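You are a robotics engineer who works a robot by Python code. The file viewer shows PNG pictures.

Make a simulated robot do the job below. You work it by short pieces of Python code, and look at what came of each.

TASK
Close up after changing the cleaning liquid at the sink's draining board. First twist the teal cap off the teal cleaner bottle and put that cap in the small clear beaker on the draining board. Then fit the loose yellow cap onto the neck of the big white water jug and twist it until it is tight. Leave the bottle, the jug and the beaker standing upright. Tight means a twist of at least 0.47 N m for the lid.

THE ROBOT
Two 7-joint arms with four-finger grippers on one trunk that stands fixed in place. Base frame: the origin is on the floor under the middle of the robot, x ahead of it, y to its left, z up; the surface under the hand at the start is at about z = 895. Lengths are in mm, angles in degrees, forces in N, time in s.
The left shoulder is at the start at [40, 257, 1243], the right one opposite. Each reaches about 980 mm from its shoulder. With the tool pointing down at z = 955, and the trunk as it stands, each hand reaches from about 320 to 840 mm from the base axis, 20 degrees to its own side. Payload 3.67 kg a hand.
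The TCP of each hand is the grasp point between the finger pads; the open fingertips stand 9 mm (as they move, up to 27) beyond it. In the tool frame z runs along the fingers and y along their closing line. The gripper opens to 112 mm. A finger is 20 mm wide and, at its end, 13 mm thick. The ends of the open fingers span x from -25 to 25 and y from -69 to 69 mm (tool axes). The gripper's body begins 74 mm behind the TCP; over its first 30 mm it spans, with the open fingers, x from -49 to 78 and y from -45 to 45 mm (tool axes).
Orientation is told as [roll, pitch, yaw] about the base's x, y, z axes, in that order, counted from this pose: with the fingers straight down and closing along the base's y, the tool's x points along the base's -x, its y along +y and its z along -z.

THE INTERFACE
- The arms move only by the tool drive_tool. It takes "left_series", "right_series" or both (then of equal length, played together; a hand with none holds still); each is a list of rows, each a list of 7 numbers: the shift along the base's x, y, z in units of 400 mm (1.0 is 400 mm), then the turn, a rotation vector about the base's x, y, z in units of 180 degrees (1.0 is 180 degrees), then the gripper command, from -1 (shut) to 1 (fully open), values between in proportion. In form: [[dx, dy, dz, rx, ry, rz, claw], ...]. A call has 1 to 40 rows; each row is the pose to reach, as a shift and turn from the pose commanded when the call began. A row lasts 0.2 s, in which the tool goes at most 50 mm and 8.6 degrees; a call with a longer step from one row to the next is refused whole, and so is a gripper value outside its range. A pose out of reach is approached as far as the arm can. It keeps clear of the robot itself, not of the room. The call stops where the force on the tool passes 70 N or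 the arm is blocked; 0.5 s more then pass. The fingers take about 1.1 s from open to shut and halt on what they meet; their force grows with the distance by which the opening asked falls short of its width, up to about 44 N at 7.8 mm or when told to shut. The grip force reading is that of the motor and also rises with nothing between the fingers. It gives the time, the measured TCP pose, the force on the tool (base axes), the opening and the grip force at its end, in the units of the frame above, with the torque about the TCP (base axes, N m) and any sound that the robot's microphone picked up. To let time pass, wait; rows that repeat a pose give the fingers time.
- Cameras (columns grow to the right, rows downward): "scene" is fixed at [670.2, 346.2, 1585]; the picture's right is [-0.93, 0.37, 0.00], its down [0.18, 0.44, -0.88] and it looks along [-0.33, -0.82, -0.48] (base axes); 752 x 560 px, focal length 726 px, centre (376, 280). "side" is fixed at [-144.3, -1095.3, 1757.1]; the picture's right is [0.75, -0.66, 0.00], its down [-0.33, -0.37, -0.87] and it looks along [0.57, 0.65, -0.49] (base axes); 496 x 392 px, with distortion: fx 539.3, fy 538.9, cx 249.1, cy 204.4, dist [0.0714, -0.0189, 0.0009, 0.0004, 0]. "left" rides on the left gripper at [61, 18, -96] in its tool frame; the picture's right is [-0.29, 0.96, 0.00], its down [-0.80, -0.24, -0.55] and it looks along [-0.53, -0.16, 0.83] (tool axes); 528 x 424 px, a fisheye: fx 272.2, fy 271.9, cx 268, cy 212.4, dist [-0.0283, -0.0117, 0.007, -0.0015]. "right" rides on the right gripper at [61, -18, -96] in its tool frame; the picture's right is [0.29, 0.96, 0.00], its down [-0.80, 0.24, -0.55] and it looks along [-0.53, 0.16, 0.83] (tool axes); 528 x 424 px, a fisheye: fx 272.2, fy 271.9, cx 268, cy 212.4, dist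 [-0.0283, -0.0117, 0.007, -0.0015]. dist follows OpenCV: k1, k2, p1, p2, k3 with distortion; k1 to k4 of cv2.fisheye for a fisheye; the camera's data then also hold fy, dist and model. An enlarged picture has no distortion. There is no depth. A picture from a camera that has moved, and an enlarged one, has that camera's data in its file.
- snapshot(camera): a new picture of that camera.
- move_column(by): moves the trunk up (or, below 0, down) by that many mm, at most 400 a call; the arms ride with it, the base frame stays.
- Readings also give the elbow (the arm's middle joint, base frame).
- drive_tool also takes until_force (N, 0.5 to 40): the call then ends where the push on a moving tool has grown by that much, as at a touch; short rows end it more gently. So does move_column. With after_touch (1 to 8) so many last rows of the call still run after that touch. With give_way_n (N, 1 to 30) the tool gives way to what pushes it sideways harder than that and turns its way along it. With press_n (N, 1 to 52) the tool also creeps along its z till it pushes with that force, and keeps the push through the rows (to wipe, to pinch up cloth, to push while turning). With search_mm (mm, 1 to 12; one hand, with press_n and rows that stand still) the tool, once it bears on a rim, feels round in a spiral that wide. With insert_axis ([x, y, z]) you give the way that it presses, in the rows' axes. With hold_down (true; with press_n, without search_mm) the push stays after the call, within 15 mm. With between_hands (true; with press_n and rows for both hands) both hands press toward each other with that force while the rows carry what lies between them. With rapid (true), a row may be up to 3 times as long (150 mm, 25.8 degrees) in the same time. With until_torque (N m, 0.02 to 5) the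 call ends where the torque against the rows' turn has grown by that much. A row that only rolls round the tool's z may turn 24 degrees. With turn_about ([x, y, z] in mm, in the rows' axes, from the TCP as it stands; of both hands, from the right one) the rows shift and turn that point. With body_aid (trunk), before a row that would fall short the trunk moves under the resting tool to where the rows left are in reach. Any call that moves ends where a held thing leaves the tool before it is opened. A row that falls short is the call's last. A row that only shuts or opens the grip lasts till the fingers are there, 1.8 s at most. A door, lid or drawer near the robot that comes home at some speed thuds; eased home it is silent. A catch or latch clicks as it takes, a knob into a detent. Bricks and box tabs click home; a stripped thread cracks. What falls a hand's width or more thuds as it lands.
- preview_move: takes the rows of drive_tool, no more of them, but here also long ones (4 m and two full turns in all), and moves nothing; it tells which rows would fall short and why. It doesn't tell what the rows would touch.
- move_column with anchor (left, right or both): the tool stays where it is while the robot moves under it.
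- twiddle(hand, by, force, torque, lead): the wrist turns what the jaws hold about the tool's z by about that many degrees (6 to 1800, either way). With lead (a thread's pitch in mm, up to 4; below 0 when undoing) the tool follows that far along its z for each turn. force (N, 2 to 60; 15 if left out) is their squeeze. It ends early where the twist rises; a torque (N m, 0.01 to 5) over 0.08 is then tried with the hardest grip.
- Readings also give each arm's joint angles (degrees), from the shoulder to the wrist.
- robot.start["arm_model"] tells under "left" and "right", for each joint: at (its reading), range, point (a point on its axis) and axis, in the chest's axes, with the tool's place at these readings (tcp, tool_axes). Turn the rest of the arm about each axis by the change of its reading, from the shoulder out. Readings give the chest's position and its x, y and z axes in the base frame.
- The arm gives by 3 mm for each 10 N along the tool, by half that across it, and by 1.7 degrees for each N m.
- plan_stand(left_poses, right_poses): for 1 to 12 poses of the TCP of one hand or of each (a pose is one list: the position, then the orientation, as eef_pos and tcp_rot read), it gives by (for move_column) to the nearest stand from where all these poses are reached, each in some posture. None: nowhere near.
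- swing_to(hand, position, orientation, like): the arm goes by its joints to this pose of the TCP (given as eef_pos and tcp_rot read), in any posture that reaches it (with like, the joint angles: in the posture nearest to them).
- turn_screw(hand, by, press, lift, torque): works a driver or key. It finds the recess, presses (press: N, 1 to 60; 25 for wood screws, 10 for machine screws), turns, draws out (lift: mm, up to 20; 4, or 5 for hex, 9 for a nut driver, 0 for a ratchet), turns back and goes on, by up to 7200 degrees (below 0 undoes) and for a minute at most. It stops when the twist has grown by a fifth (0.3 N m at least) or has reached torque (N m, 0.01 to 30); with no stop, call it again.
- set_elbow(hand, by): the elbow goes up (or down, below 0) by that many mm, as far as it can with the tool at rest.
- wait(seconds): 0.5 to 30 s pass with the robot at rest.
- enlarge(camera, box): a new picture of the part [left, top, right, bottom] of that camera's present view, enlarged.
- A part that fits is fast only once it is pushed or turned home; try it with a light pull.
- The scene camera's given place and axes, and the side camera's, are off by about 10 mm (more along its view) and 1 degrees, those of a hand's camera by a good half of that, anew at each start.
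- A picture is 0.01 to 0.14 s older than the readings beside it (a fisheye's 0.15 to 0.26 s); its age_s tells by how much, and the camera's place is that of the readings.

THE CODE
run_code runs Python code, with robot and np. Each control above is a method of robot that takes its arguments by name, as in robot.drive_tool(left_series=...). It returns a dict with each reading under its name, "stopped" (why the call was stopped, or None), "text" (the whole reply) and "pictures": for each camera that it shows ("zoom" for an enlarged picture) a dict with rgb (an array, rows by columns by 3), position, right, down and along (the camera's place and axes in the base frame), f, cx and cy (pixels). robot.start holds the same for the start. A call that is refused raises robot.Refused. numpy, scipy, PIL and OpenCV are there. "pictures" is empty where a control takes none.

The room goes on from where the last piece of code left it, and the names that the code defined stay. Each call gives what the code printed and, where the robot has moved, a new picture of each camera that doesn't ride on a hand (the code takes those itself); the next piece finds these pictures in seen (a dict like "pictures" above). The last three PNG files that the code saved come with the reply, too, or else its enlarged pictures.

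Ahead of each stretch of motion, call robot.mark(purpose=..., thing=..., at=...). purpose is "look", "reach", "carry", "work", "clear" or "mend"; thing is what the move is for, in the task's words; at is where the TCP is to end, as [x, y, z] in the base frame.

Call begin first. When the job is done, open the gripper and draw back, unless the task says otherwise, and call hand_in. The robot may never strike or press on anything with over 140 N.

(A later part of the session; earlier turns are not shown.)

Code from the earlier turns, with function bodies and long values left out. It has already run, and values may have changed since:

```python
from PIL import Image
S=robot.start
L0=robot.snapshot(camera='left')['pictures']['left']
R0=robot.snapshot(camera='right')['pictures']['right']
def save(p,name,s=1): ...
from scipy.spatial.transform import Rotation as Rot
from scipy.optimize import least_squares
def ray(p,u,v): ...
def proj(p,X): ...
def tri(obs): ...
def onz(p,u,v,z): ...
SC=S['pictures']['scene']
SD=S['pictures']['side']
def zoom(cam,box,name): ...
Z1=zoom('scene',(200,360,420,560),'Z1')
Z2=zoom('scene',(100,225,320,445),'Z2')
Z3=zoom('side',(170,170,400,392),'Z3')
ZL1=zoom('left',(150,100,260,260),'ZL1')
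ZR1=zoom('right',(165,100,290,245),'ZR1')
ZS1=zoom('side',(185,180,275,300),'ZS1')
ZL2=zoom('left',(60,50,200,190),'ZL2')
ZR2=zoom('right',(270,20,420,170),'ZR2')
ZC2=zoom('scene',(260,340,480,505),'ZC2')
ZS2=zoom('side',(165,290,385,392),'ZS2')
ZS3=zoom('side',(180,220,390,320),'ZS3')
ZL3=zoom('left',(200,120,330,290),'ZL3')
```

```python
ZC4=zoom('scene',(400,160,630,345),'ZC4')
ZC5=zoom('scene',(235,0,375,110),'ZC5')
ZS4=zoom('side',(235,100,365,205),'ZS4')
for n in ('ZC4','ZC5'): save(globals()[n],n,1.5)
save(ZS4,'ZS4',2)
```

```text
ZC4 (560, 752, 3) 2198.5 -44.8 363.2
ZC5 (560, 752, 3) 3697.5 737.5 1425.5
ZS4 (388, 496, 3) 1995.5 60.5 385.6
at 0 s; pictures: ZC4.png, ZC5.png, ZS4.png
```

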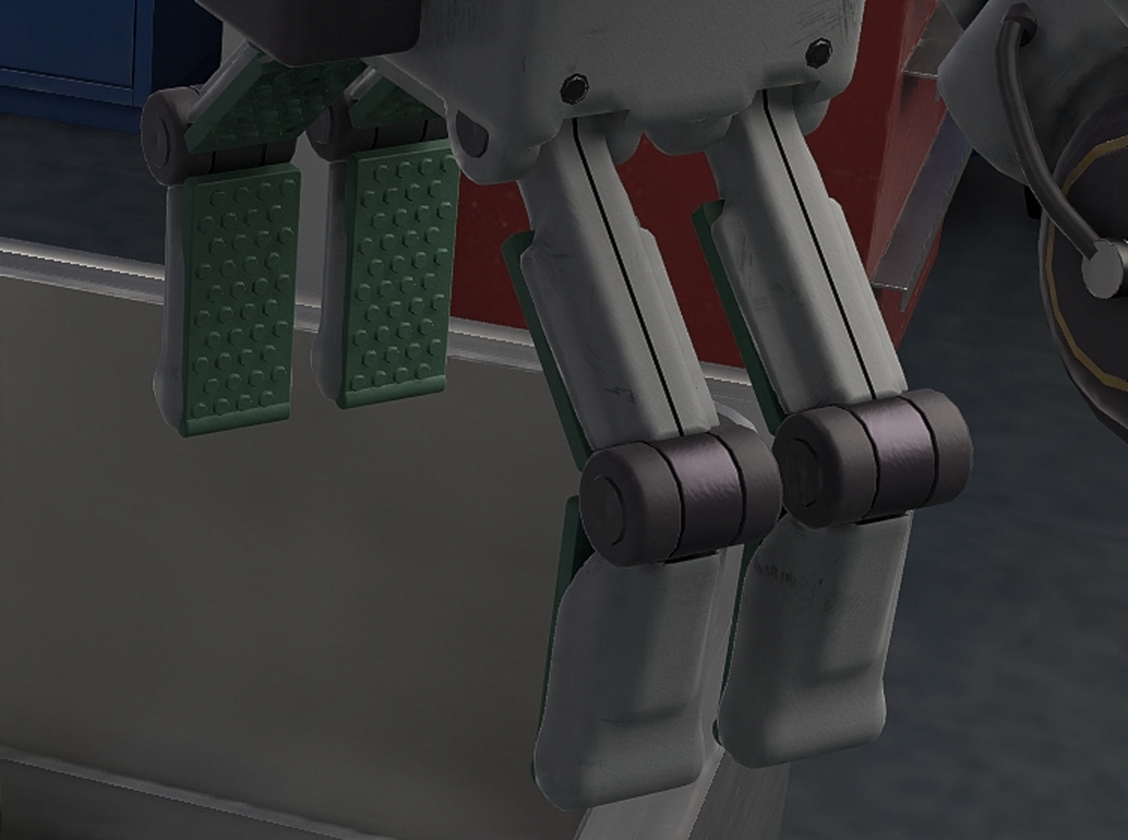

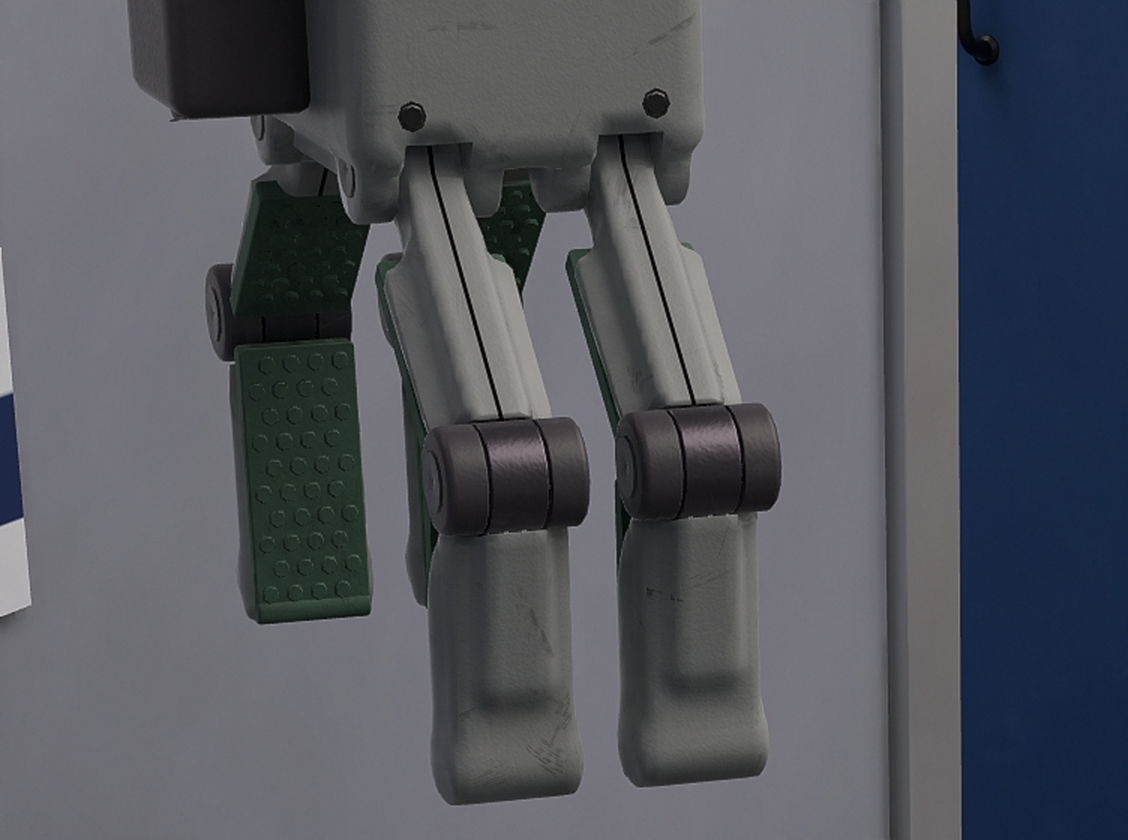

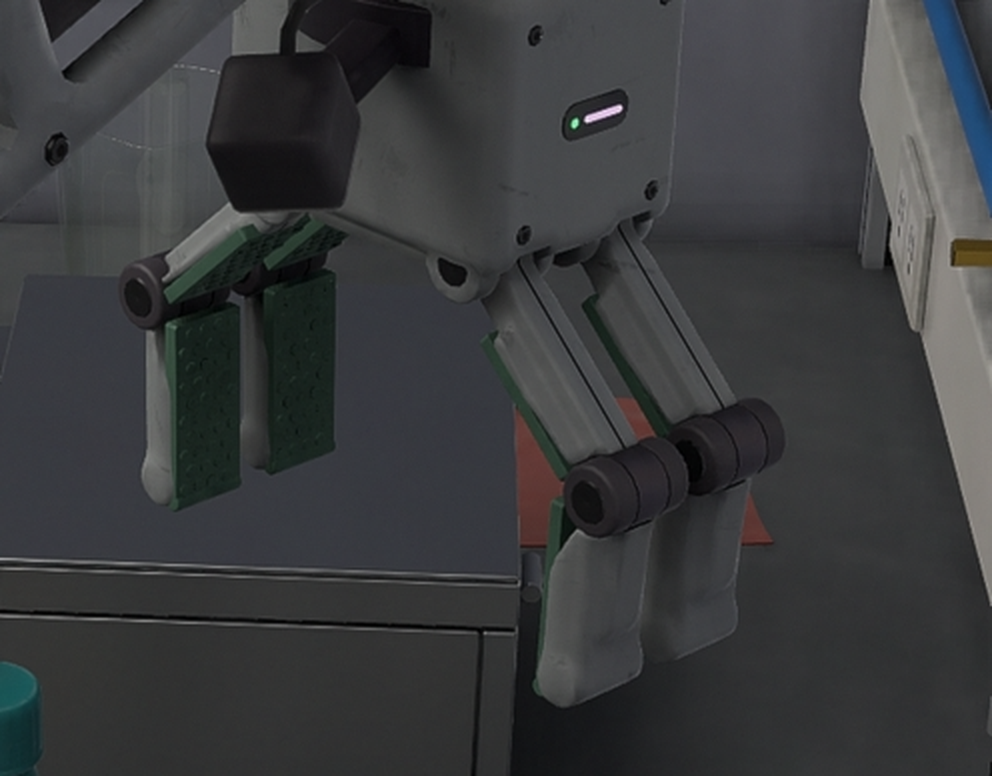

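```python
R00=np.diag([-1.,1,-1])
def Rtool(rpy): return Rot.from_euler('xyz',rpy,degrees=True).as_matrix()@R00
def rpy_of(R): return Rot.from_matrix(R@R00.T).as_euler('xyz',degrees=True)
def pose(r,h): return np.array(r[h+'_eef_pos'],float),Rtool(r[h+'_tcp_rot'])
for p in (SC,Z1,Z2,ZC2,ZC4,ZC5): p['cam']='scene'
for p in (SD,Z3,ZS1,ZS2,ZS3,ZS4): p['cam']='side'
for p in (L0,ZL1,ZL2,ZL3): p['cam']='left'
for p in (R0,ZR1,ZR2): p['cam']='right'
CAMS=['scene','side','left','right']
CAL={c:np.zeros(6) for c in CAMS}
def fix(p,cal=None):
    c=(cal or CAL)[p['cam']]
    B=np.stack([p['right'],p['down'],p['along']],1)
    B2=B@Rot.from_rotvec(np.radians(c[3:])).as_matrix()
    q=dict(p);q['position']=p['position']+B@c[:3];q['right'],q['down'],q['along']=B2.T
    return q
OBS=[] # (name,pic,u,v,sigma_px)
def ob(name,p,u,v,s=1,sig=1.0): OBS.append((name,p,(u+.5)/s-.5,(v+.5)/s-.5,sig))
for i,(u,v) in enumerate([(402,343),(398,457),(396,559),(394,652),(391,737),(388,815),(386,887),(384,954)]): ob('a%d'%(i+1),ZL2,u,v,2)
for i,(u,v) in enumerate([(545,266),(427,338),(316,407),(211,472),(111,535),(15,594)]): ob('a%d'%(i+1),ZR2,u,v,2)
for i,(u,v) in zip((8,9,10),[(269,12),(206,52),(146,88)]): ob('a%d'%i,ZR1,u,v,1)
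for i,(u,v) in zip((1,2,6,7,8),[(1298,520),(1103,467),(385,269),(216,222),(53,176)]): ob('a%d'%i,ZC2,u,v,2,2)
for i,(u,v) in enumerate([(50,965),(197,972),(344,981),(492,989),(641,998),(790,1006),(939,1015),(1091,1024),(1243,1032),(1395,1040)]): ob('a%d'%(i+1),ZS2,u,v,3)
for i,(u,v) in zip((1,4,5,6,7,8),[(272,66),(596,79),(704,84),(813,88),(922,92),(1031,96)]): ob('b%d'%i,ZS2,u,v,3)
for i,(u,v) in enumerate([(680,242),(619,345),(561,439),(508,526),(458,608),(412,686),(368,756),(327,823),(288,886),(251,946)]): ob('b%d'%(i+1),ZL3,u,v,2)
ob('screw',ZL3,800,734,2);ob('screw',ZS3,674,276,3)
ob('teal',Z1,255,108,1,1.5);ob('teal',ZS3,356,37,3);ob('teal',ZL1,213,450,1)
ob('yel',Z1,509,426,1,1.5);ob('yel',ZS2,284,386,3);ob('yel',ZL1,189,111,1);ob('yel',ZR2,620,911,2)
ob('neck',Z2,322,60,1,1.5);ob('neck',ZS2,1261,102,3);ob('neck',ZR1,263,419,1)
KN=[] # known finger points (pic,u,v,tcp,R,ix,sy)
def kn(p,s,r,h,sy,pts):
    t,R=pose(r,h)
    for ix,(u,v) in pts.items(): KN.append((p,(u+.5)/s-.5,(v+.5)/s-.5,t,R,ix,sy))
kn(ZC4,1.5,S,'left',-1,{-2:(183,436),-1:(290,417),1:(340,408),2:(444,391)})
kn(ZC5,1.5,S,'right',-1,{-2:(259,624),-1:(371,614)})
kn(ZS4,2,S,'right',1,{2:(176,510),1:(240,486),-1:(272,474),-2:(335,450)})
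kn(L0,2,S,'left',-1,{2:(253,345),1:(298,421),-1:(320,459),-2:(361,520)})
kn(L0,2,S,'left',1,{2:(829,180),1:(836,275),-1:(840,325),-2:(840,400)})
kn(R0,2,S,'right',-1,{2:(322,268),1:(313,358),-1:(309,391),-2:(306,461)})
kn(R0,2,S,'right',1,{2:(812,408),1:(776,468),-1:(755,499),-2:(720,548)})
def bundle(verbose=True):
    global PTS
    names=sorted({o[0] for o in OBS if sum(q[0]==o[0] for q in OBS)>1})
    X0=[tri([(o[1],o[2],o[3]) for o in OBS if o[0]==n])[0] for n in names]
    def res(x,det=False):
        cal={c:x[6*i:6*i+6] for i,c in enumerate(CAMS)}
        xo,xi,yy,zz,zb=x[24:29];P=dict(zip(names,x[29:].reshape(-1,3)))
        r=[];cache={};lab=[]
        def F(p):
            if id(p) not in cache: cache[id(p)]=fix(p,cal)
            return cache[id(p)]
        for n,p,u,v,sg in OBS:
            if n in P: r+=list((proj(F(p),P[n])[0]-[u,v])/sg);lab+=[n+p['cam']]*2
        for p,u,v,t,R,ix,sy in KN:
            X=t+R@np.array([np.sign(ix)*(xo if abs(ix)==2 else xi),sy*yy,zz])
            sg=max(1,0.7*p['f']/np.linalg.norm(X-p['position']))
            r+=list((proj(F(p),X)[0]-[u,v])/sg);lab+=['fing'+p['cam']]*2
        for n in names:
            if n[0] in 'ab' and n[1].isdigit(): r.append((P[n][2]-zb)/1.0);lab.append('z'+n)
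        for c in CAMS:
            k=1 if c in('scene','side') else .55
            r+=list(cal[c]/(k*np.array([6,6,10,.6,.6,.6])));lab+=['prior'+c]*6
        r+=[(xo-24.5)/1,(xi-5)/1,(yy-56)/1,(zz-9)/1,(zb-895)/5];lab+=['p']*5
        return (np.array(r),lab) if det else np.array(r)
    x0=np.r_[np.concatenate([CAL[c] for c in CAMS]),24.5,5,56,9,895,np.ravel(X0)]
    s=least_squares(res,x0);x=s.x
    for i,c in enumerate(CAMS): CAL[c]=x[6*i:6*i+6]
    PTS=dict(zip(names,x[29:].reshape(-1,3)))
    cov=np.linalg.inv(s.jac.T@s.jac);sd=np.sqrt(np.diag(cov))
    if verbose:
        for c in CAMS: print(c,CAL[c].round(2))
        print(x[24:29].round(2),'rms',np.sqrt(np.mean(s.fun**2)))
        r,lab=res(x,True);print([(l,round(a,1)) for l,a in zip(lab,r) if abs(a)>2])
        for i,n in enumerate(names): print(n,PTS[n].round(1),sd[29+3*i:32+3*i].round(1))
bundle()
```

```text
scene [ -6.2   -2.04 -10.72  -0.47  -0.02  -0.55]
side [ 0.17 -3.34  3.78 -0.1  -0.13 -0.18]
left [-3.99  5.45 20.45 -0.42 -0.57  0.18]
right [-6.66 -8.13 -0.76 -0.19  0.06  0.28]
[ 24.85   5.11  57.23   8.3  891.79] rms 0.5296940075907687
[('priorleft', np.float64(3.7)), ('priorright', np.float64(-2.0)), ('priorright', np.float64(-2.5))]
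a1 [ 257.9 -393.6  892. ] [1.4 1.1 2.1]
a10 [ 544.3 -679.8  891.8] [1.6 1.7 2.2]
a2 [ 289.9 -425.7  892.1] [1.3 1.1 2.1]
a3 [ 321.8 -457.4  891.9] [1.3 1.2 2.1]
a4 [ 353.6 -488.9  891.7] [1.3 1.2 2.1]
a5 [ 385.5 -520.7  891.7] [1.3 1.3 2.1]
a6 [ 417.2 -552.5  891.8] [1.3 1.3 2.1]
a7 [ 448.9 -584.2  891.7] [1.4 1.5 2.1]
a8 [ 480.6 -616.   891.7] [1.4 1.5 2.1]
a9 [ 513.  -647.8  891.5] [1.5 1.6 2.2]
b1 [601.  -50.4 891.8] [1.8 1.1 2.2]
b4 [ 696.9 -146.2  891.7] [2.1 1.1 2.2]
b5 [ 728.7 -178.3  891.7] [2.2 1.2 2.2]
b6 [ 761.2 -210.2  891.8] [2.4 1.2 2.2]
b7 [ 792.5 -242.2  891.8] [2.5 1.3 2.2]
b8 [ 824.1 -274.1  892. ] [2.6 1.4 2.2]
neck [ 585.4 -562.8 1149.5] [0.9 0.8 1.3]
screw [866.  -59.5 855.7] [3.5 1.4 3.2]
teal [ 565.9 -212.8 1145.6] [0.8 0.7 1.3]
yel [ 460.1 -246.5  916.6] [1.2 1.  2. ]
at 0 s; pictures: none, as the robot has not moved
```

```python
from PIL import ImageDraw
def overlay(p,name,sets,s=2,fx=True):
    im=Image.fromarray(p['rgb']);im=im.resize((int(im.width*s),int(im.height*s)),Image.LANCZOS);d=ImageDraw.Draw(im)
    q=fix(p) if fx else p
    for X,col in sets:
        for u,v in proj(q,X):
            u=(u+.5)*s-.5;v=(v+.5)*s-.5
            d.ellipse([u-1.5,v-1.5,u+1.5,v+1.5],fill=col)
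    im.save(name+'.png')
for h,p in (('left',L0),('right',R0)):
    t,R=pose(S,h)
    X=[t+R@np.array([x,y,9]) for x in(-25,-5,5,25) for y in(-56,56)]
    overlay(p,'o'+h,[(X,'red')],2,False)
    print(h,(proj(p,X)*2).round())
```

```text
left [[370. 527.]
 [776. 431.]
 [335. 473.]
 [772. 363.]
 [317. 443.]
 [769. 325.]
 [280. 378.]
 [758. 241.]]
right [[287. 426.]
 [696. 523.]
 [290. 357.]
 [730. 468.]
 [293. 319.]
 [748. 438.]
 [303. 235.]
 [785. 371.]]
at 0 s; pictures: oleft.png, oright.png
```

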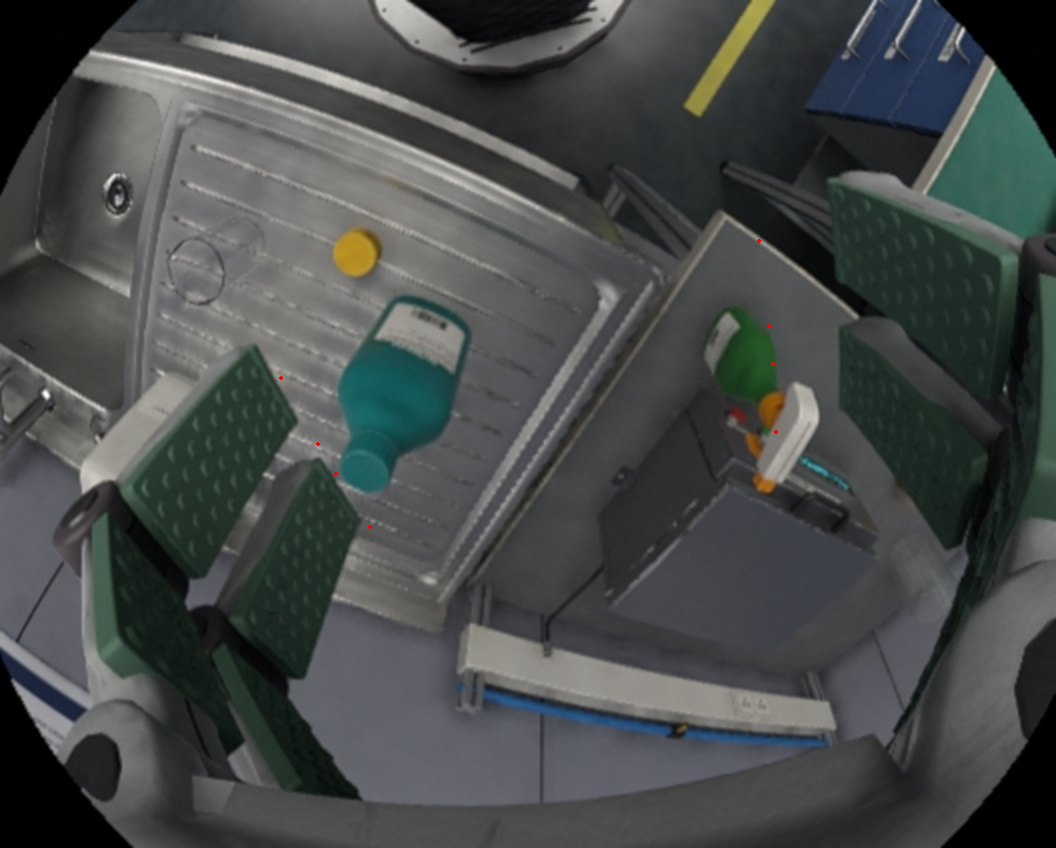

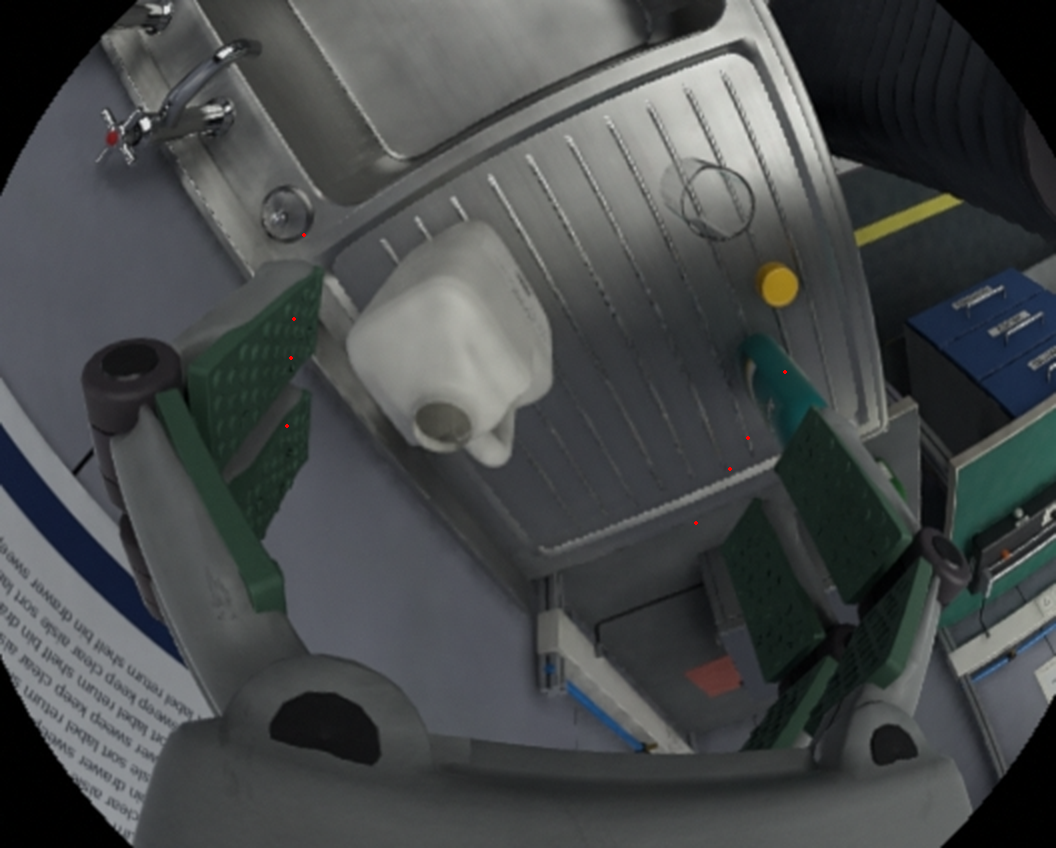

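```python
def circ(c,r,n=60): 
    a=np.linspace(0,2*np.pi,n,endpoint=False);return np.array(c)+r*np.stack([np.cos(a),np.sin(a),0*a],1)
def dray(p,u,v,X,s=1):
    # horizontal miss distance of a ray from vertical axis through X and the height there
    o,d=ray(fix(p),(u+.5)/s-.5,(v+.5)/s-.5);h=d[:2];t=(np.array(X[:2])-o[:2])@h/(h@h);q=o+t*d
    return round(float(np.cross(h/np.linalg.norm(h),q[:2]-X[:2])),1),round(float(q[2]),1)
T=PTS['teal'];Y=PTS['yel'];N=PTS['neck']
print('teal r',dray(Z1,200,120,T),dray(Z1,313,120,T),dray(ZS3,300,60,T,3),dray(ZS3,414,60,T,3))
print('yel r',dray(Z1,455,440,Y),dray(Z1,564,440,Y))
print('neck r',dray(Z2,281,63,N),dray(Z2,363,57,N))
B=tri([(fix(ZC2),366,171),(fix(ZS2),124,166.5),(fix(ZL2),254,360),(fix(ZR2),239,351)]);print('beaker',B);B=B[0]
print(dray(ZC2,555,345,B,2),dray(ZC2,910,340,B,2),dray(ZC2,565,690,B,2),dray(ZC2,898,690,B,2))
def rrect(c,a,b,r,ang,n=8):
    P=[]
    for k,(sx,sy) in enumerate([(1,1),(-1,1),(-1,-1),(1,-1)]):
        for t in np.linspace(0,90,n)+90*k:
            P.append([sx*(a-r)+r*np.cos(np.radians(t)),sy*(b-r)+r*np.sin(np.radians(t)),0])
    P=np.array(P);Q=[]
    for i in range(len(P)):
        m=max(1,int(np.linalg.norm(P[i]-P[i-1])/4))
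        Q+=list(np.linspace(P[i-1],P[i],m,endpoint=False))
    return Rot.from_euler('z',ang,degrees=True).apply(Q)+c
def sets():
    s=[(circ(T,16.5),'red'),(circ(T-[0,0,21],16.5),'red'),(circ(Y,22),'red'),(circ([*Y[:2],895],22),'red'),(circ(N,22),'red'),(circ(N-[0,0,15],22),'red'),(circ(B,35),'red'),(circ([*B[:2],895],34),'red')]
    for z in (900,1000,1050): s.append((rrect([*T[:2],z],48,28,25,45),'yellow'))
    for z in (900,1000,1100): s.append((rrect([*N[:2],z],80,58,25,45),'cyan'))
    return s
overlay(SC,'o1',sets(),2);overlay(ZS3,'o2',sets(),2);overlay(ZR1,'o3',sets(),2)
```

```text
teal r (19.3, 1143.1) (-19.7, 1137.9) (19.6, 1137.4) (-18.6, 1136.6)
yel r (23.2, 909.9) (-24.3, 909.0)
neck r (21.4, 1150.9) (-21.1, 1149.1)
beaker (array([ 394.9, -381.4,  988.1]), [1.1, 1.4, 1.3, 0.7])
(35.9, 987.5) (-34.6, 988.8) (35.2, 898.3) (-33.9, 898.2)
at 0 s; pictures: o1.png, o2.png, o3.png
```

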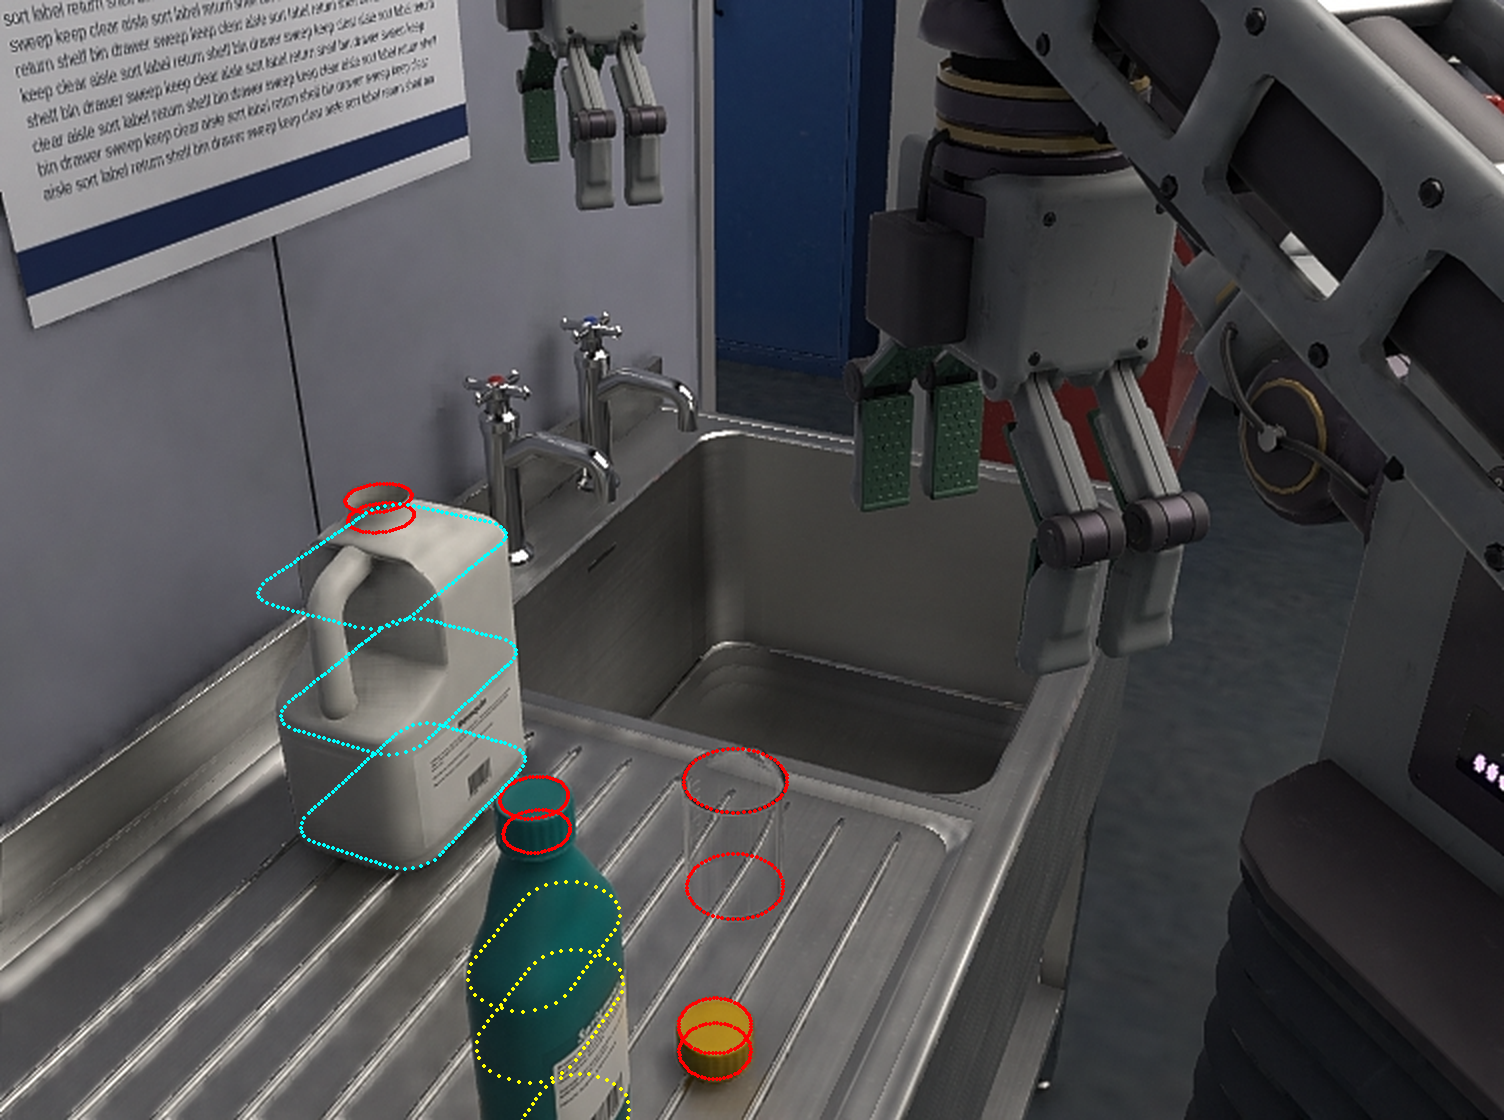

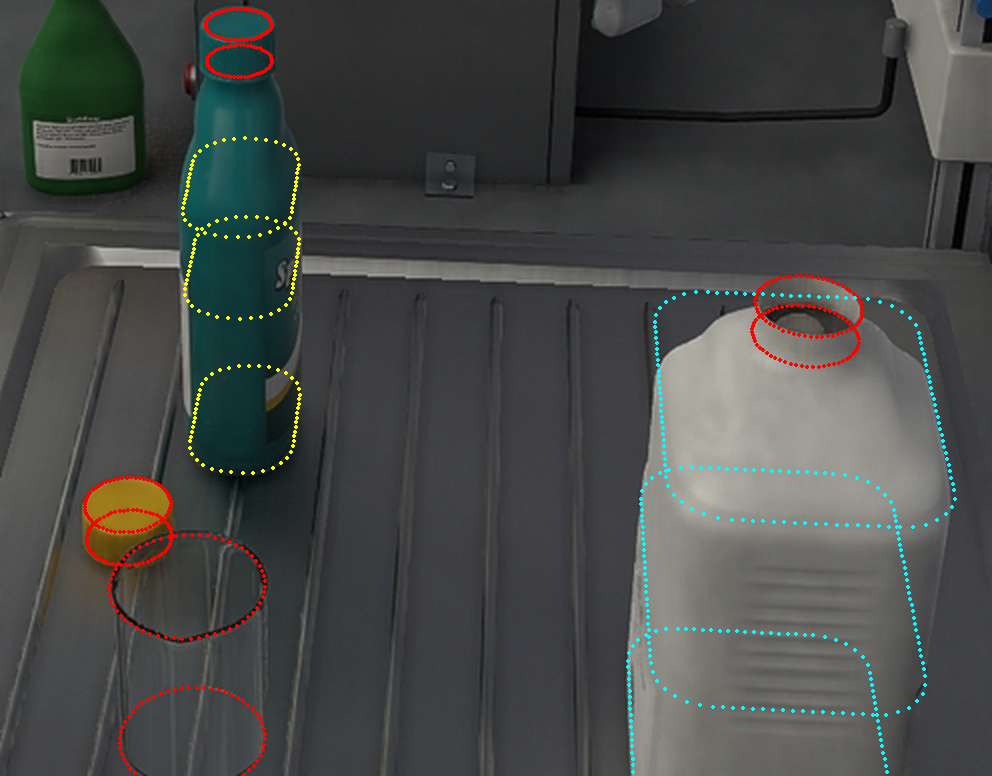

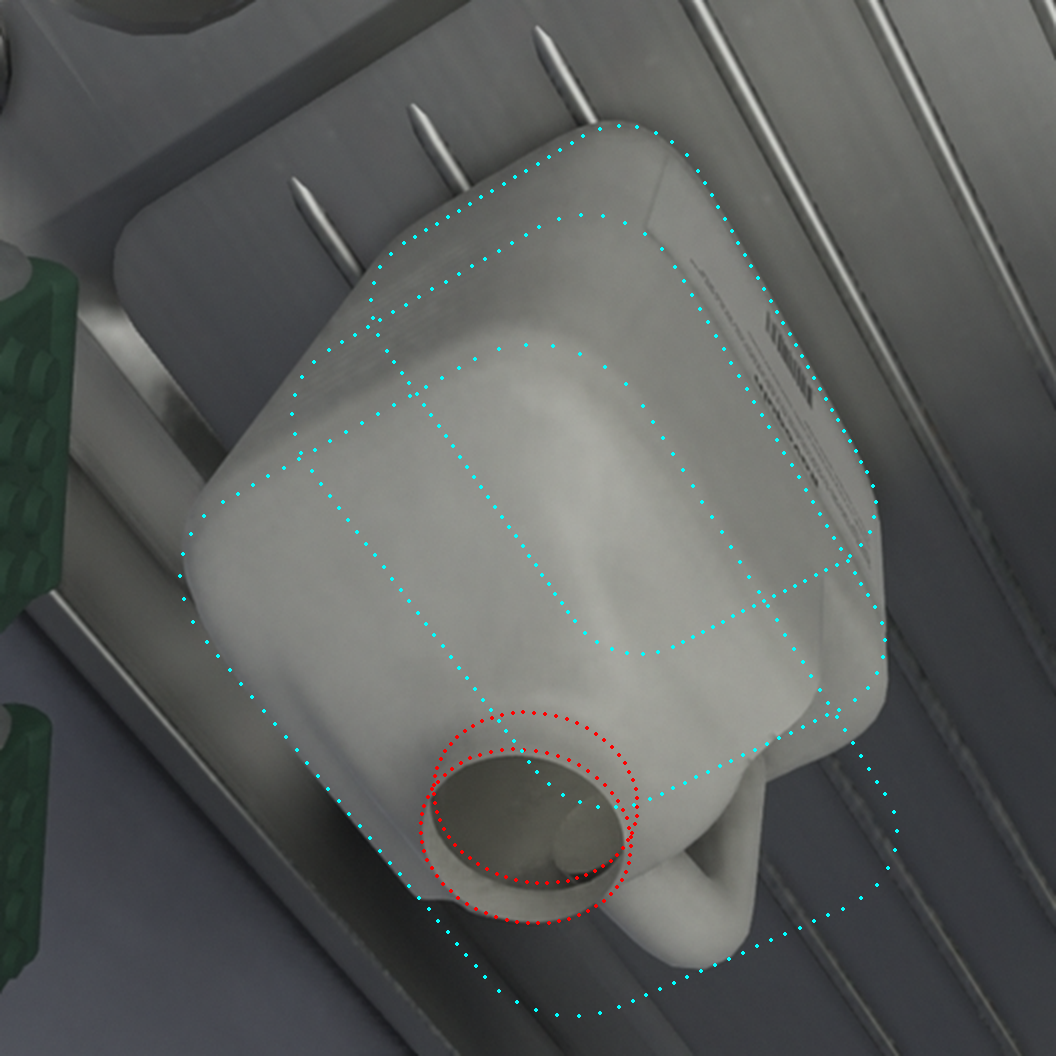

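```python
U=np.array([1,1,0])/2**.5;W=np.array([1,-1,0])/2**.5;Zv=np.array([0,0,1.])
def sup(c,a,b,ang,n=2.6,m=90):
    t=np.linspace(0,2*np.pi,m,endpoint=False)
    P=np.stack([a*np.sign(np.cos(t))*abs(np.cos(t))**(2/n),b*np.sign(np.sin(t))*abs(np.sin(t))**(2/n),0*t],1)
    return Rot.from_euler('z',ang,degrees=True).apply(P)+c
s=[(sup([*T[:2],z],49,30.5,45),'yellow') for z in (897,960,1040)]+[(circ(T-[0,0,1],19.2),'red'),(circ(T-[0,0,22],19.2),'red')]
overlay(ZL1,'o1',s,2);overlay(ZS1,'o2',s,2);overlay(Z1,'o3',s,1.5)
AM=S['arm_model']
def fk(h,q,r=None):
    r=r or S
    m=AM[h];R=np.eye(3);t=np.zeros(3);pts=[]
    for i in range(7):
        p=np.array(m['point'][i]);a=np.array(m['axis'][i]);a=a/np.linalg.norm(a)
        pts.append(R@p+t)
        Ri=Rot.from_rotvec(a*np.radians(q[i]-m['at'][i])).as_matrix()
        t=t+R@(p-Ri@p);R=R@Ri
    C=np.array(r['chest axes']).T;c=np.array(r['chest position'])
    return C@(R@np.array(m['tcp'])+t)+c,C@R@np.array(m['tool_axes']).T,np.array(pts)@C.T+c
print(fk('left',AM['left']['at'])[0],fk('right',AM['right']['at'])[0])
def Rside(az,tilt,up=1):
    z=np.array([np.cos(np.radians(az))*np.cos(np.radians(tilt)),np.sin(np.radians(az))*np.cos(np.radians(tilt)),-np.sin(np.radians(tilt))])
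    x=up*(Zv-z*z[2]);x/=np.linalg.norm(x);return np.stack([x,np.cross(z,x),z],1)
def ps(h,p,R):
    r=robot.plan_stand(**{h+'_poses':[[*map(float,p),*map(float,rpy_of(R))]]});return r['text']
for up in (1,-1):
    for tilt in (10,25): print('bottle',up,tilt,ps('left',np.r_[T[:2],1000]+10*W,Rside(-45,tilt,up)))
for nm,p in (('face-40',N-40*U-80*W),('face0',N-80*W),('face50',N+50*U-80*W),('handle',N+62*U-10*W)):
    for az in (-60,-72): print(nm,az,ps('left',np.r_[p[:2],1060],Rside(az,10,1)))
print(ps('right',N+[0,0,20],Rtool([0,0,0])),ps('right',T+[0,0,5],Rtool([0,0,0])),ps('right',Y+[0,0,5],Rtool([0,0,45])))
```

```text
[ 423.50352  -35.31025 1348.34221] [ 428.29094 -533.3593  1370.17817]
bottle 1 10 by: 0.0
bottle 1 25 by: 0.0
bottle -1 10 by: 0.0
bottle -1 25 by: 0.0
face-40 -60 by: None
face-40 -72 by: None
face0 -60 by: None
face0 -72 by: None
face50 -60 by: -100.0
face50 -72 by: -100.0
handle -60 by: None
handle -72 by: None
by: 100.0 by: 0.0 by: 0.0
at 0 s; pictures: scene, side, o1.png, o2.png, o3.png
```

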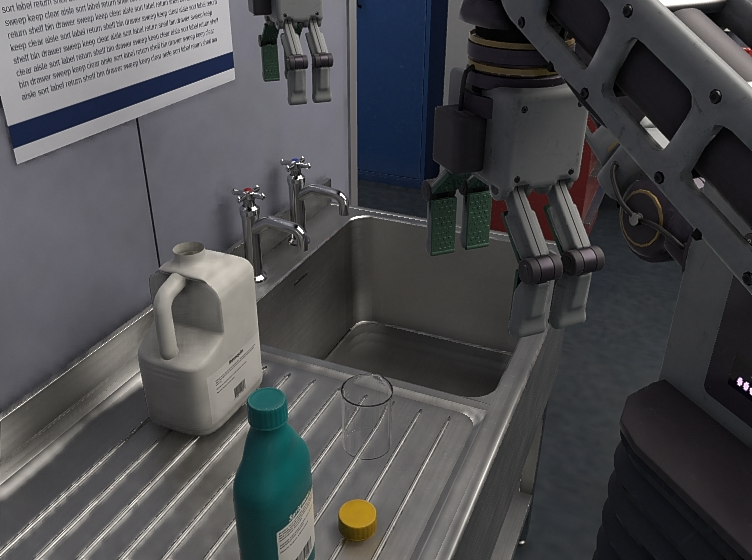

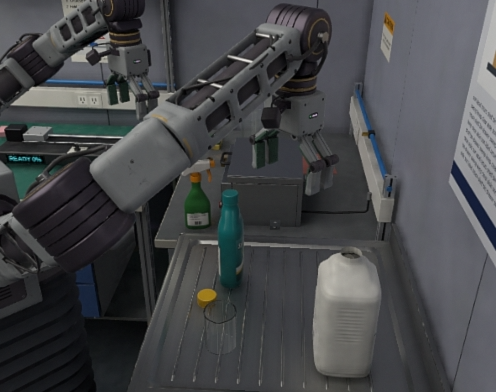

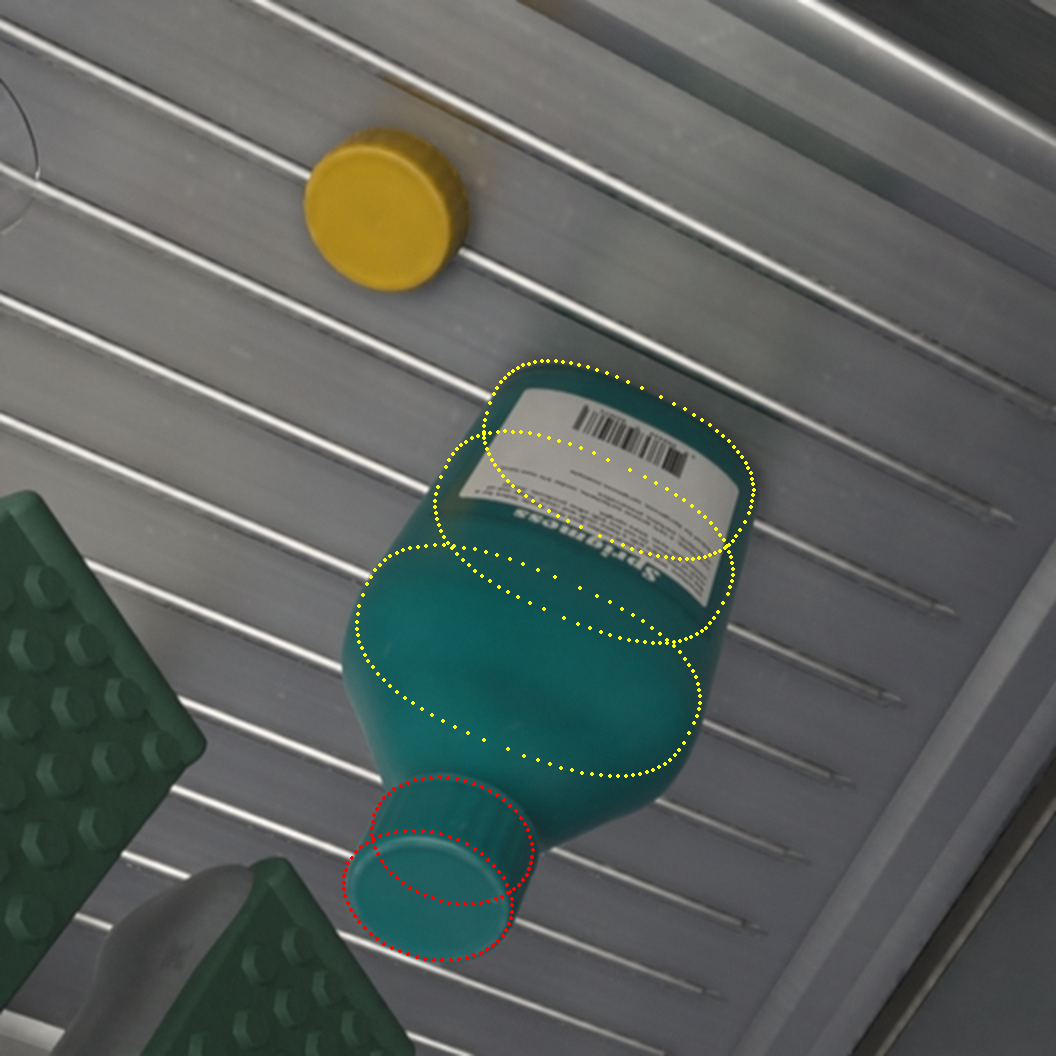

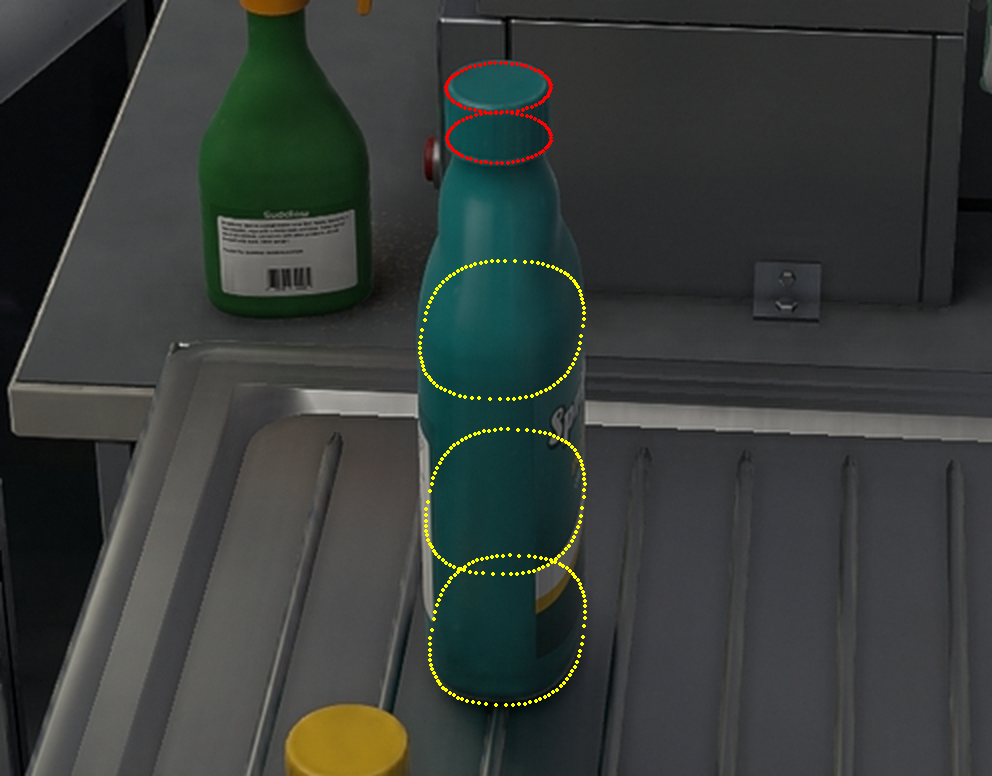

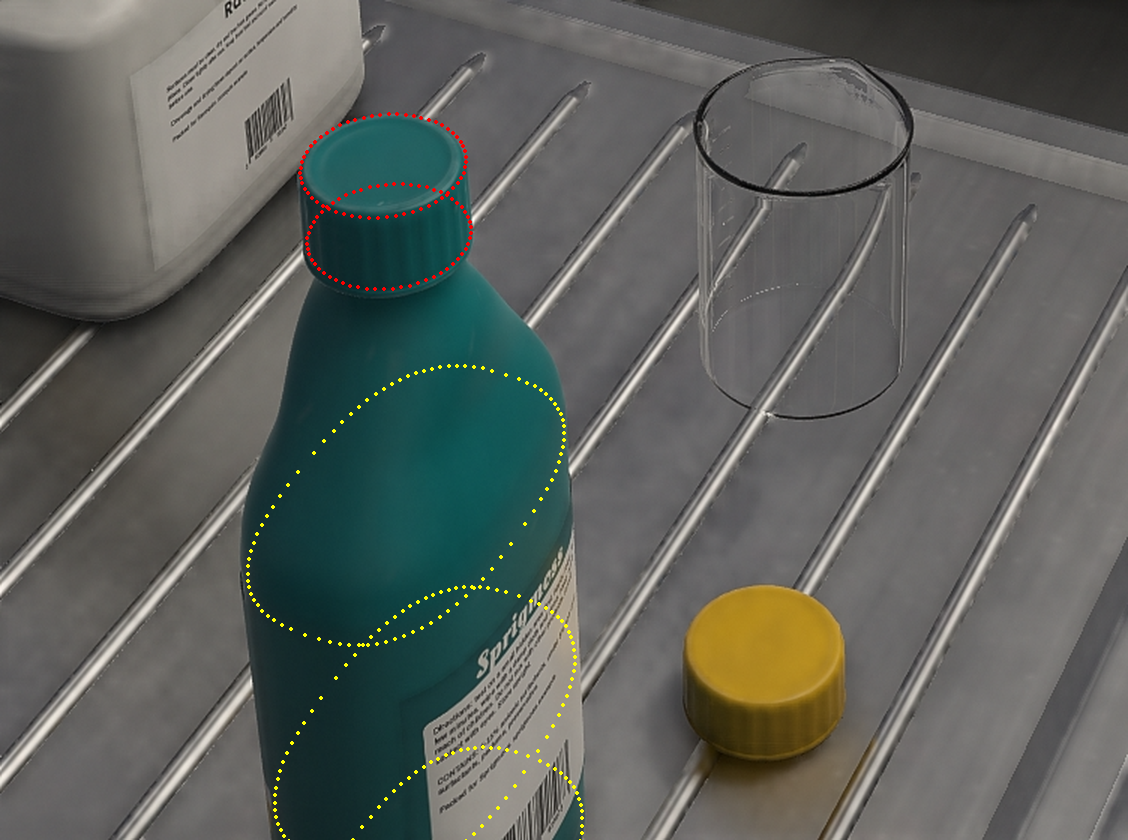

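```python
from scipy.spatial.transform import Slerp
from scipy.special import comb
last=S
def show(r,hs=('left','right')):
    print('t',r.get('time_s'),'stopped',r['stopped'])
    for h in hs:
        print(h,r[h+'_eef_pos'],r[h+'_tcp_rot'],'F',r[h+'_wrist_force'],'T',r[h+'_torque'],'w',r[h+'_width'],'g',r[h+'_gripper_force'],'q',r[h+'_joint angles'],'el',r[h+'_elbow'])
    print([l for l in r['text'].split('\n') if not l.startswith(('left_','right_','time_s','chest axes'))])
def ease(n):
    t=np.arange(1,n+1)/n;return 0.5*t*t*(3-2*t)+0.5*(t-np.sin(2*np.pi*t)/(2*np.pi)*0.6)
def bez(P,s):
    P=np.array(P,float);k=len(P)-1
    return sum(comb(k,i)*(s**i*(1-s)**(k-i))[:,None]*P[i] for i in range(k+1))
def path(P,Ra,Rb,wa,wb,n,rot=(0,1),grip=(0,1)):
    s=ease(n);X=bez(P,s);t=np.arange(1,n+1)/n
    rv=Rot.from_matrix(Rb@Ra.T).as_rotvec()
    f=np.clip((t-rot[0])/(rot[1]-rot[0]),0,1);f=0.5*f+0.5*f*f*(3-2*f);g=np.clip((t-grip[0])/(grip[1]-grip[0]),0,1)
    return [(X[i],Rot.from_rotvec(rv*f[i]).as_matrix()@Ra,wa+(wb-wa)*g[i]) for i in range(n)]
def rows(tr,p0,Ra):
    out=[[*((p-p0)/400),*(Rot.from_matrix(R@Ra.T).as_rotvec()/np.pi),float(np.clip(w/56-1,-1,1))] for p,R,w in tr]
    return [[float(v) for v in r] for r in out]
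def steps(tr,p0,Ra):
    P=[p0]+[t[0] for t in tr];Rs=[Ra]+[t[1] for t in tr]
    return max(np.linalg.norm(np.diff(P,axis=0),axis=1)).round(1),round(max(np.degrees(Rot.from_matrix(b@a.T).magnitude()) for a,b in zip(Rs,Rs[1:])),1)
pl,Rl=pose(S,'left');pr,Rr=pose(S,'right')
RB=Rside(-45,15,-1)
GB=np.r_[T[:2],1012]+8*RB[:,2]
PB=GB-70*W+[0,0,6]
trL=path([pl,PB-70*W+[0,0,170],PB-45*W+[0,0,10],PB],Rl,RB,112,112,16,rot=(0,.88))
RT=Rtool([0,0,0]);PT=T+[0,0,55]
trR=path([pr,PT+[-30,-90,120],PT+[0,0,50],PT],Rr,RT,112,66,16)
print(steps(trL,pl,Rl),steps(trR,pr,Rr),GB,PB,rpy_of(RB))
pv=robot.preview_move(left_series=rows(trL+[(GB,RB,112)],pl,Rl),right_series=rows(trR+[(T+[0,0,9],RT,66)],pr,Rr));print(pv['text'])
pv=robot.preview_move(right_series=rows([(T+[0,0,9],RT,66),(B+[0,0,150],RT,66),(B+[0,0,30],RT,66),(Y+[0,0,130],RT,66),(Y+[0,0,8],Rtool([0,0,17]),66),(Y+[0,0,200],Rtool([0,0,17]),66),(N+[0,0,60],Rtool([0,0,60]),66),(N+[0,0,20],Rtool([0,0,60]),66)],pr,Rr));print(pv['text'])
```

```text
(np.float64(41.6), np.float64(7.6)) (np.float64(45.8), np.float64(0.0)) [ 571.40454494 -218.21472623 1009.92944764] [ 521.90707026 -168.71725154 1015.92944764] [ 3.18055468e-15 -7.50000000e+01 -4.50000000e+01]
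left hand would fall short: row 12, 13, 14, 15, 16, 17 (row 12: joint 5 at its end (1 is at the shoulder); short by 14.0 mm and 5.0 degrees; another posture of the arm reaches the last pose; with body_aid the robot looks for a place from which the rows are in reach)
every row is in reach
at 0 s; pictures: scene, side
```

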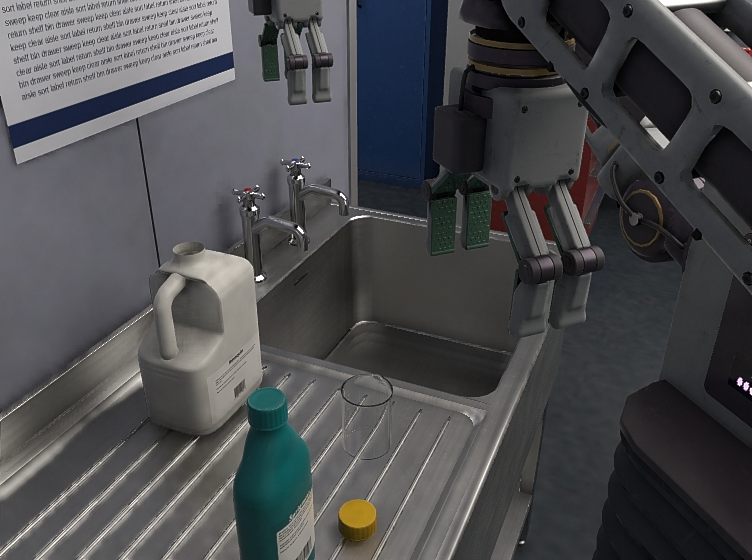

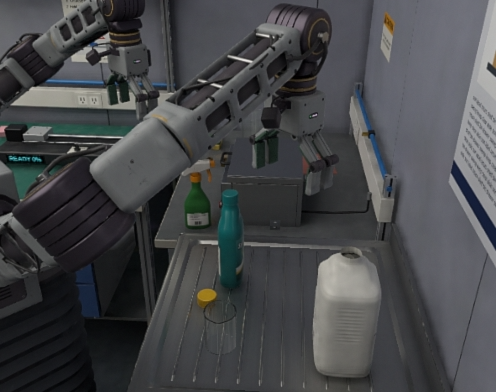

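```python
def ik(h,p,R,q0,r=None,wreg=0.02):
    lo,hi=np.array(AM[h]['range']).T;q0=np.clip(q0,lo+.5,hi-.5)
    def f(q):
        a,b,_=fk(h,q,r);return np.r_[a-p,200*Rot.from_matrix(b@R.T).as_rotvec(),wreg*(q-q0)]
    s=least_squares(f,q0,bounds=(lo,hi));return s.x,np.linalg.norm(s.fun[:6])
for az,up,tilt in [(-45,-1,15),(-45,-1,25),(-45,-1,32),(-45,1,15),(-45,1,25),(-135,-1,25),(-135,-1,35),(-135,1,25),(-135,1,35)]:
    R=Rside(az,tilt,up);G=np.r_[T[:2],1010]+(8 if az==-45 else -20)*R[:,2];hz=R[:,2]*[1,1,0];hz/=np.linalg.norm(hz);P=G-70*hz
    tr=path([pl,P-70*hz+[0,0,170],P-45*hz+[0,0,10],P],Rl,R,112,112,20,rot=(0,.88))+[(G,R,112)]
    q=np.array(S['left_joint angles'])
    for p,Rr_,w in tr: q,e=ik('left',p,Rr_,q)
    print(az,up,tilt,q.round(),round(e,1),fk('left',q)[2][3].round(),robot.preview_move(left_series=rows(tr,pl,Rl))['text'])
```

```text
-45 -1 15 [  25.    3.  -49.  100. -164.   40. -172.] 18.7 [211. 250. 934.] left hand would fall short: row 14, 15, 16, 17, 18, 19, 20, 21 (row 14: joint 5 at its end (1 is at the shoulder); short by 3.0 mm and 1.0 degrees; another posture of the arm reaches the last pose; with body_aid the robot looks for a place from which the rows are in reach)
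-45 -1 25 [  70.   15.  -90.  100. -164.   45. -115.] 2.8 [ 367.  319. 1126.] left hand would fall short: row 17, 18, 19, 20, 21 (row 17: joint 5 at its end (1 is at the shoulder); short by 6.0 mm and 3.0 degrees; another posture of the arm reaches the last pose; with body_aid the robot looks for a place from which the rows are in reach)
-45 -1 32 [  83.   13.  -99.   99. -152.   45. -111.] 0.0 [ 386.  306. 1194.] every row is in reach
-45 1 15 [   3.  -23.  -29.  100. -164.   43.  -33.] 12.7 [ 85. 105. 927.] every row is in reach
-45 1 25 [  70.   15.  -90.  100. -164.   45.   65.] 2.8 [ 367.  319. 1127.] every row is in reach
-135 -1 25 [  83.  -21. -138.   10. -164.  -98. -109.] 5.0 [ 356.  111. 1183.] left hand would fall short: row 9, 10, 11, 12, 13, 14, 15, 16, 17, 18, 19, 20, 21 (row 9: joint 7 at its end (1 is at the shoulder); short by 37.0 mm and 10.0 degrees; the last pose is in reach with the trunk moved by -50.0 mm; with body_aid the robot looks for a place from which the rows are in reach)
-135 -1 35 [  93.  -19. -145.   23. -162.  -91. -110.] 0.0 [ 366.  122. 1234.] left hand would fall short: row 8, 9, 10, 11, 12, 13, 14, 15, 16, 17, 18, 19, 20, 21 (row 8: joint 7 at its end (1 is at the shoulder); short by 4.0 mm and 1.0 degrees; another posture of the arm reaches the last pose; with body_aid the robot looks for a place from which the rows are in reach)
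-135 1 25 [  78.  -19.  -81.   10.  -42.   99. -105.] 5.0 [ 356.  111. 1182.] left hand would fall short: row 10, 11, 12, 13, 14, 15, 16, 17, 18, 19, 20, 21 (row 10: the arm is stretched; short by 17.0 mm and 3.0 degrees; the last pose is in reach with the trunk moved by -50.0 mm; with body_aid the robot looks for a place from which the rows are in reach)
-135 1 35 [ 80. -14. -82.  23. -49.  94. -99.] 0.0 [ 369.  141. 1190.] left hand would fall short: row 11, 12, 13, 14, 15, 16, 17, 18, 19, 20, 21 (row 11: the arm is stretched; short by 24.0 mm and 4.0 degrees; another posture of the arm reaches the last pose; with body_aid the robot looks for a place from which the rows are in reach)
at 0 s; pictures: scene, side
```

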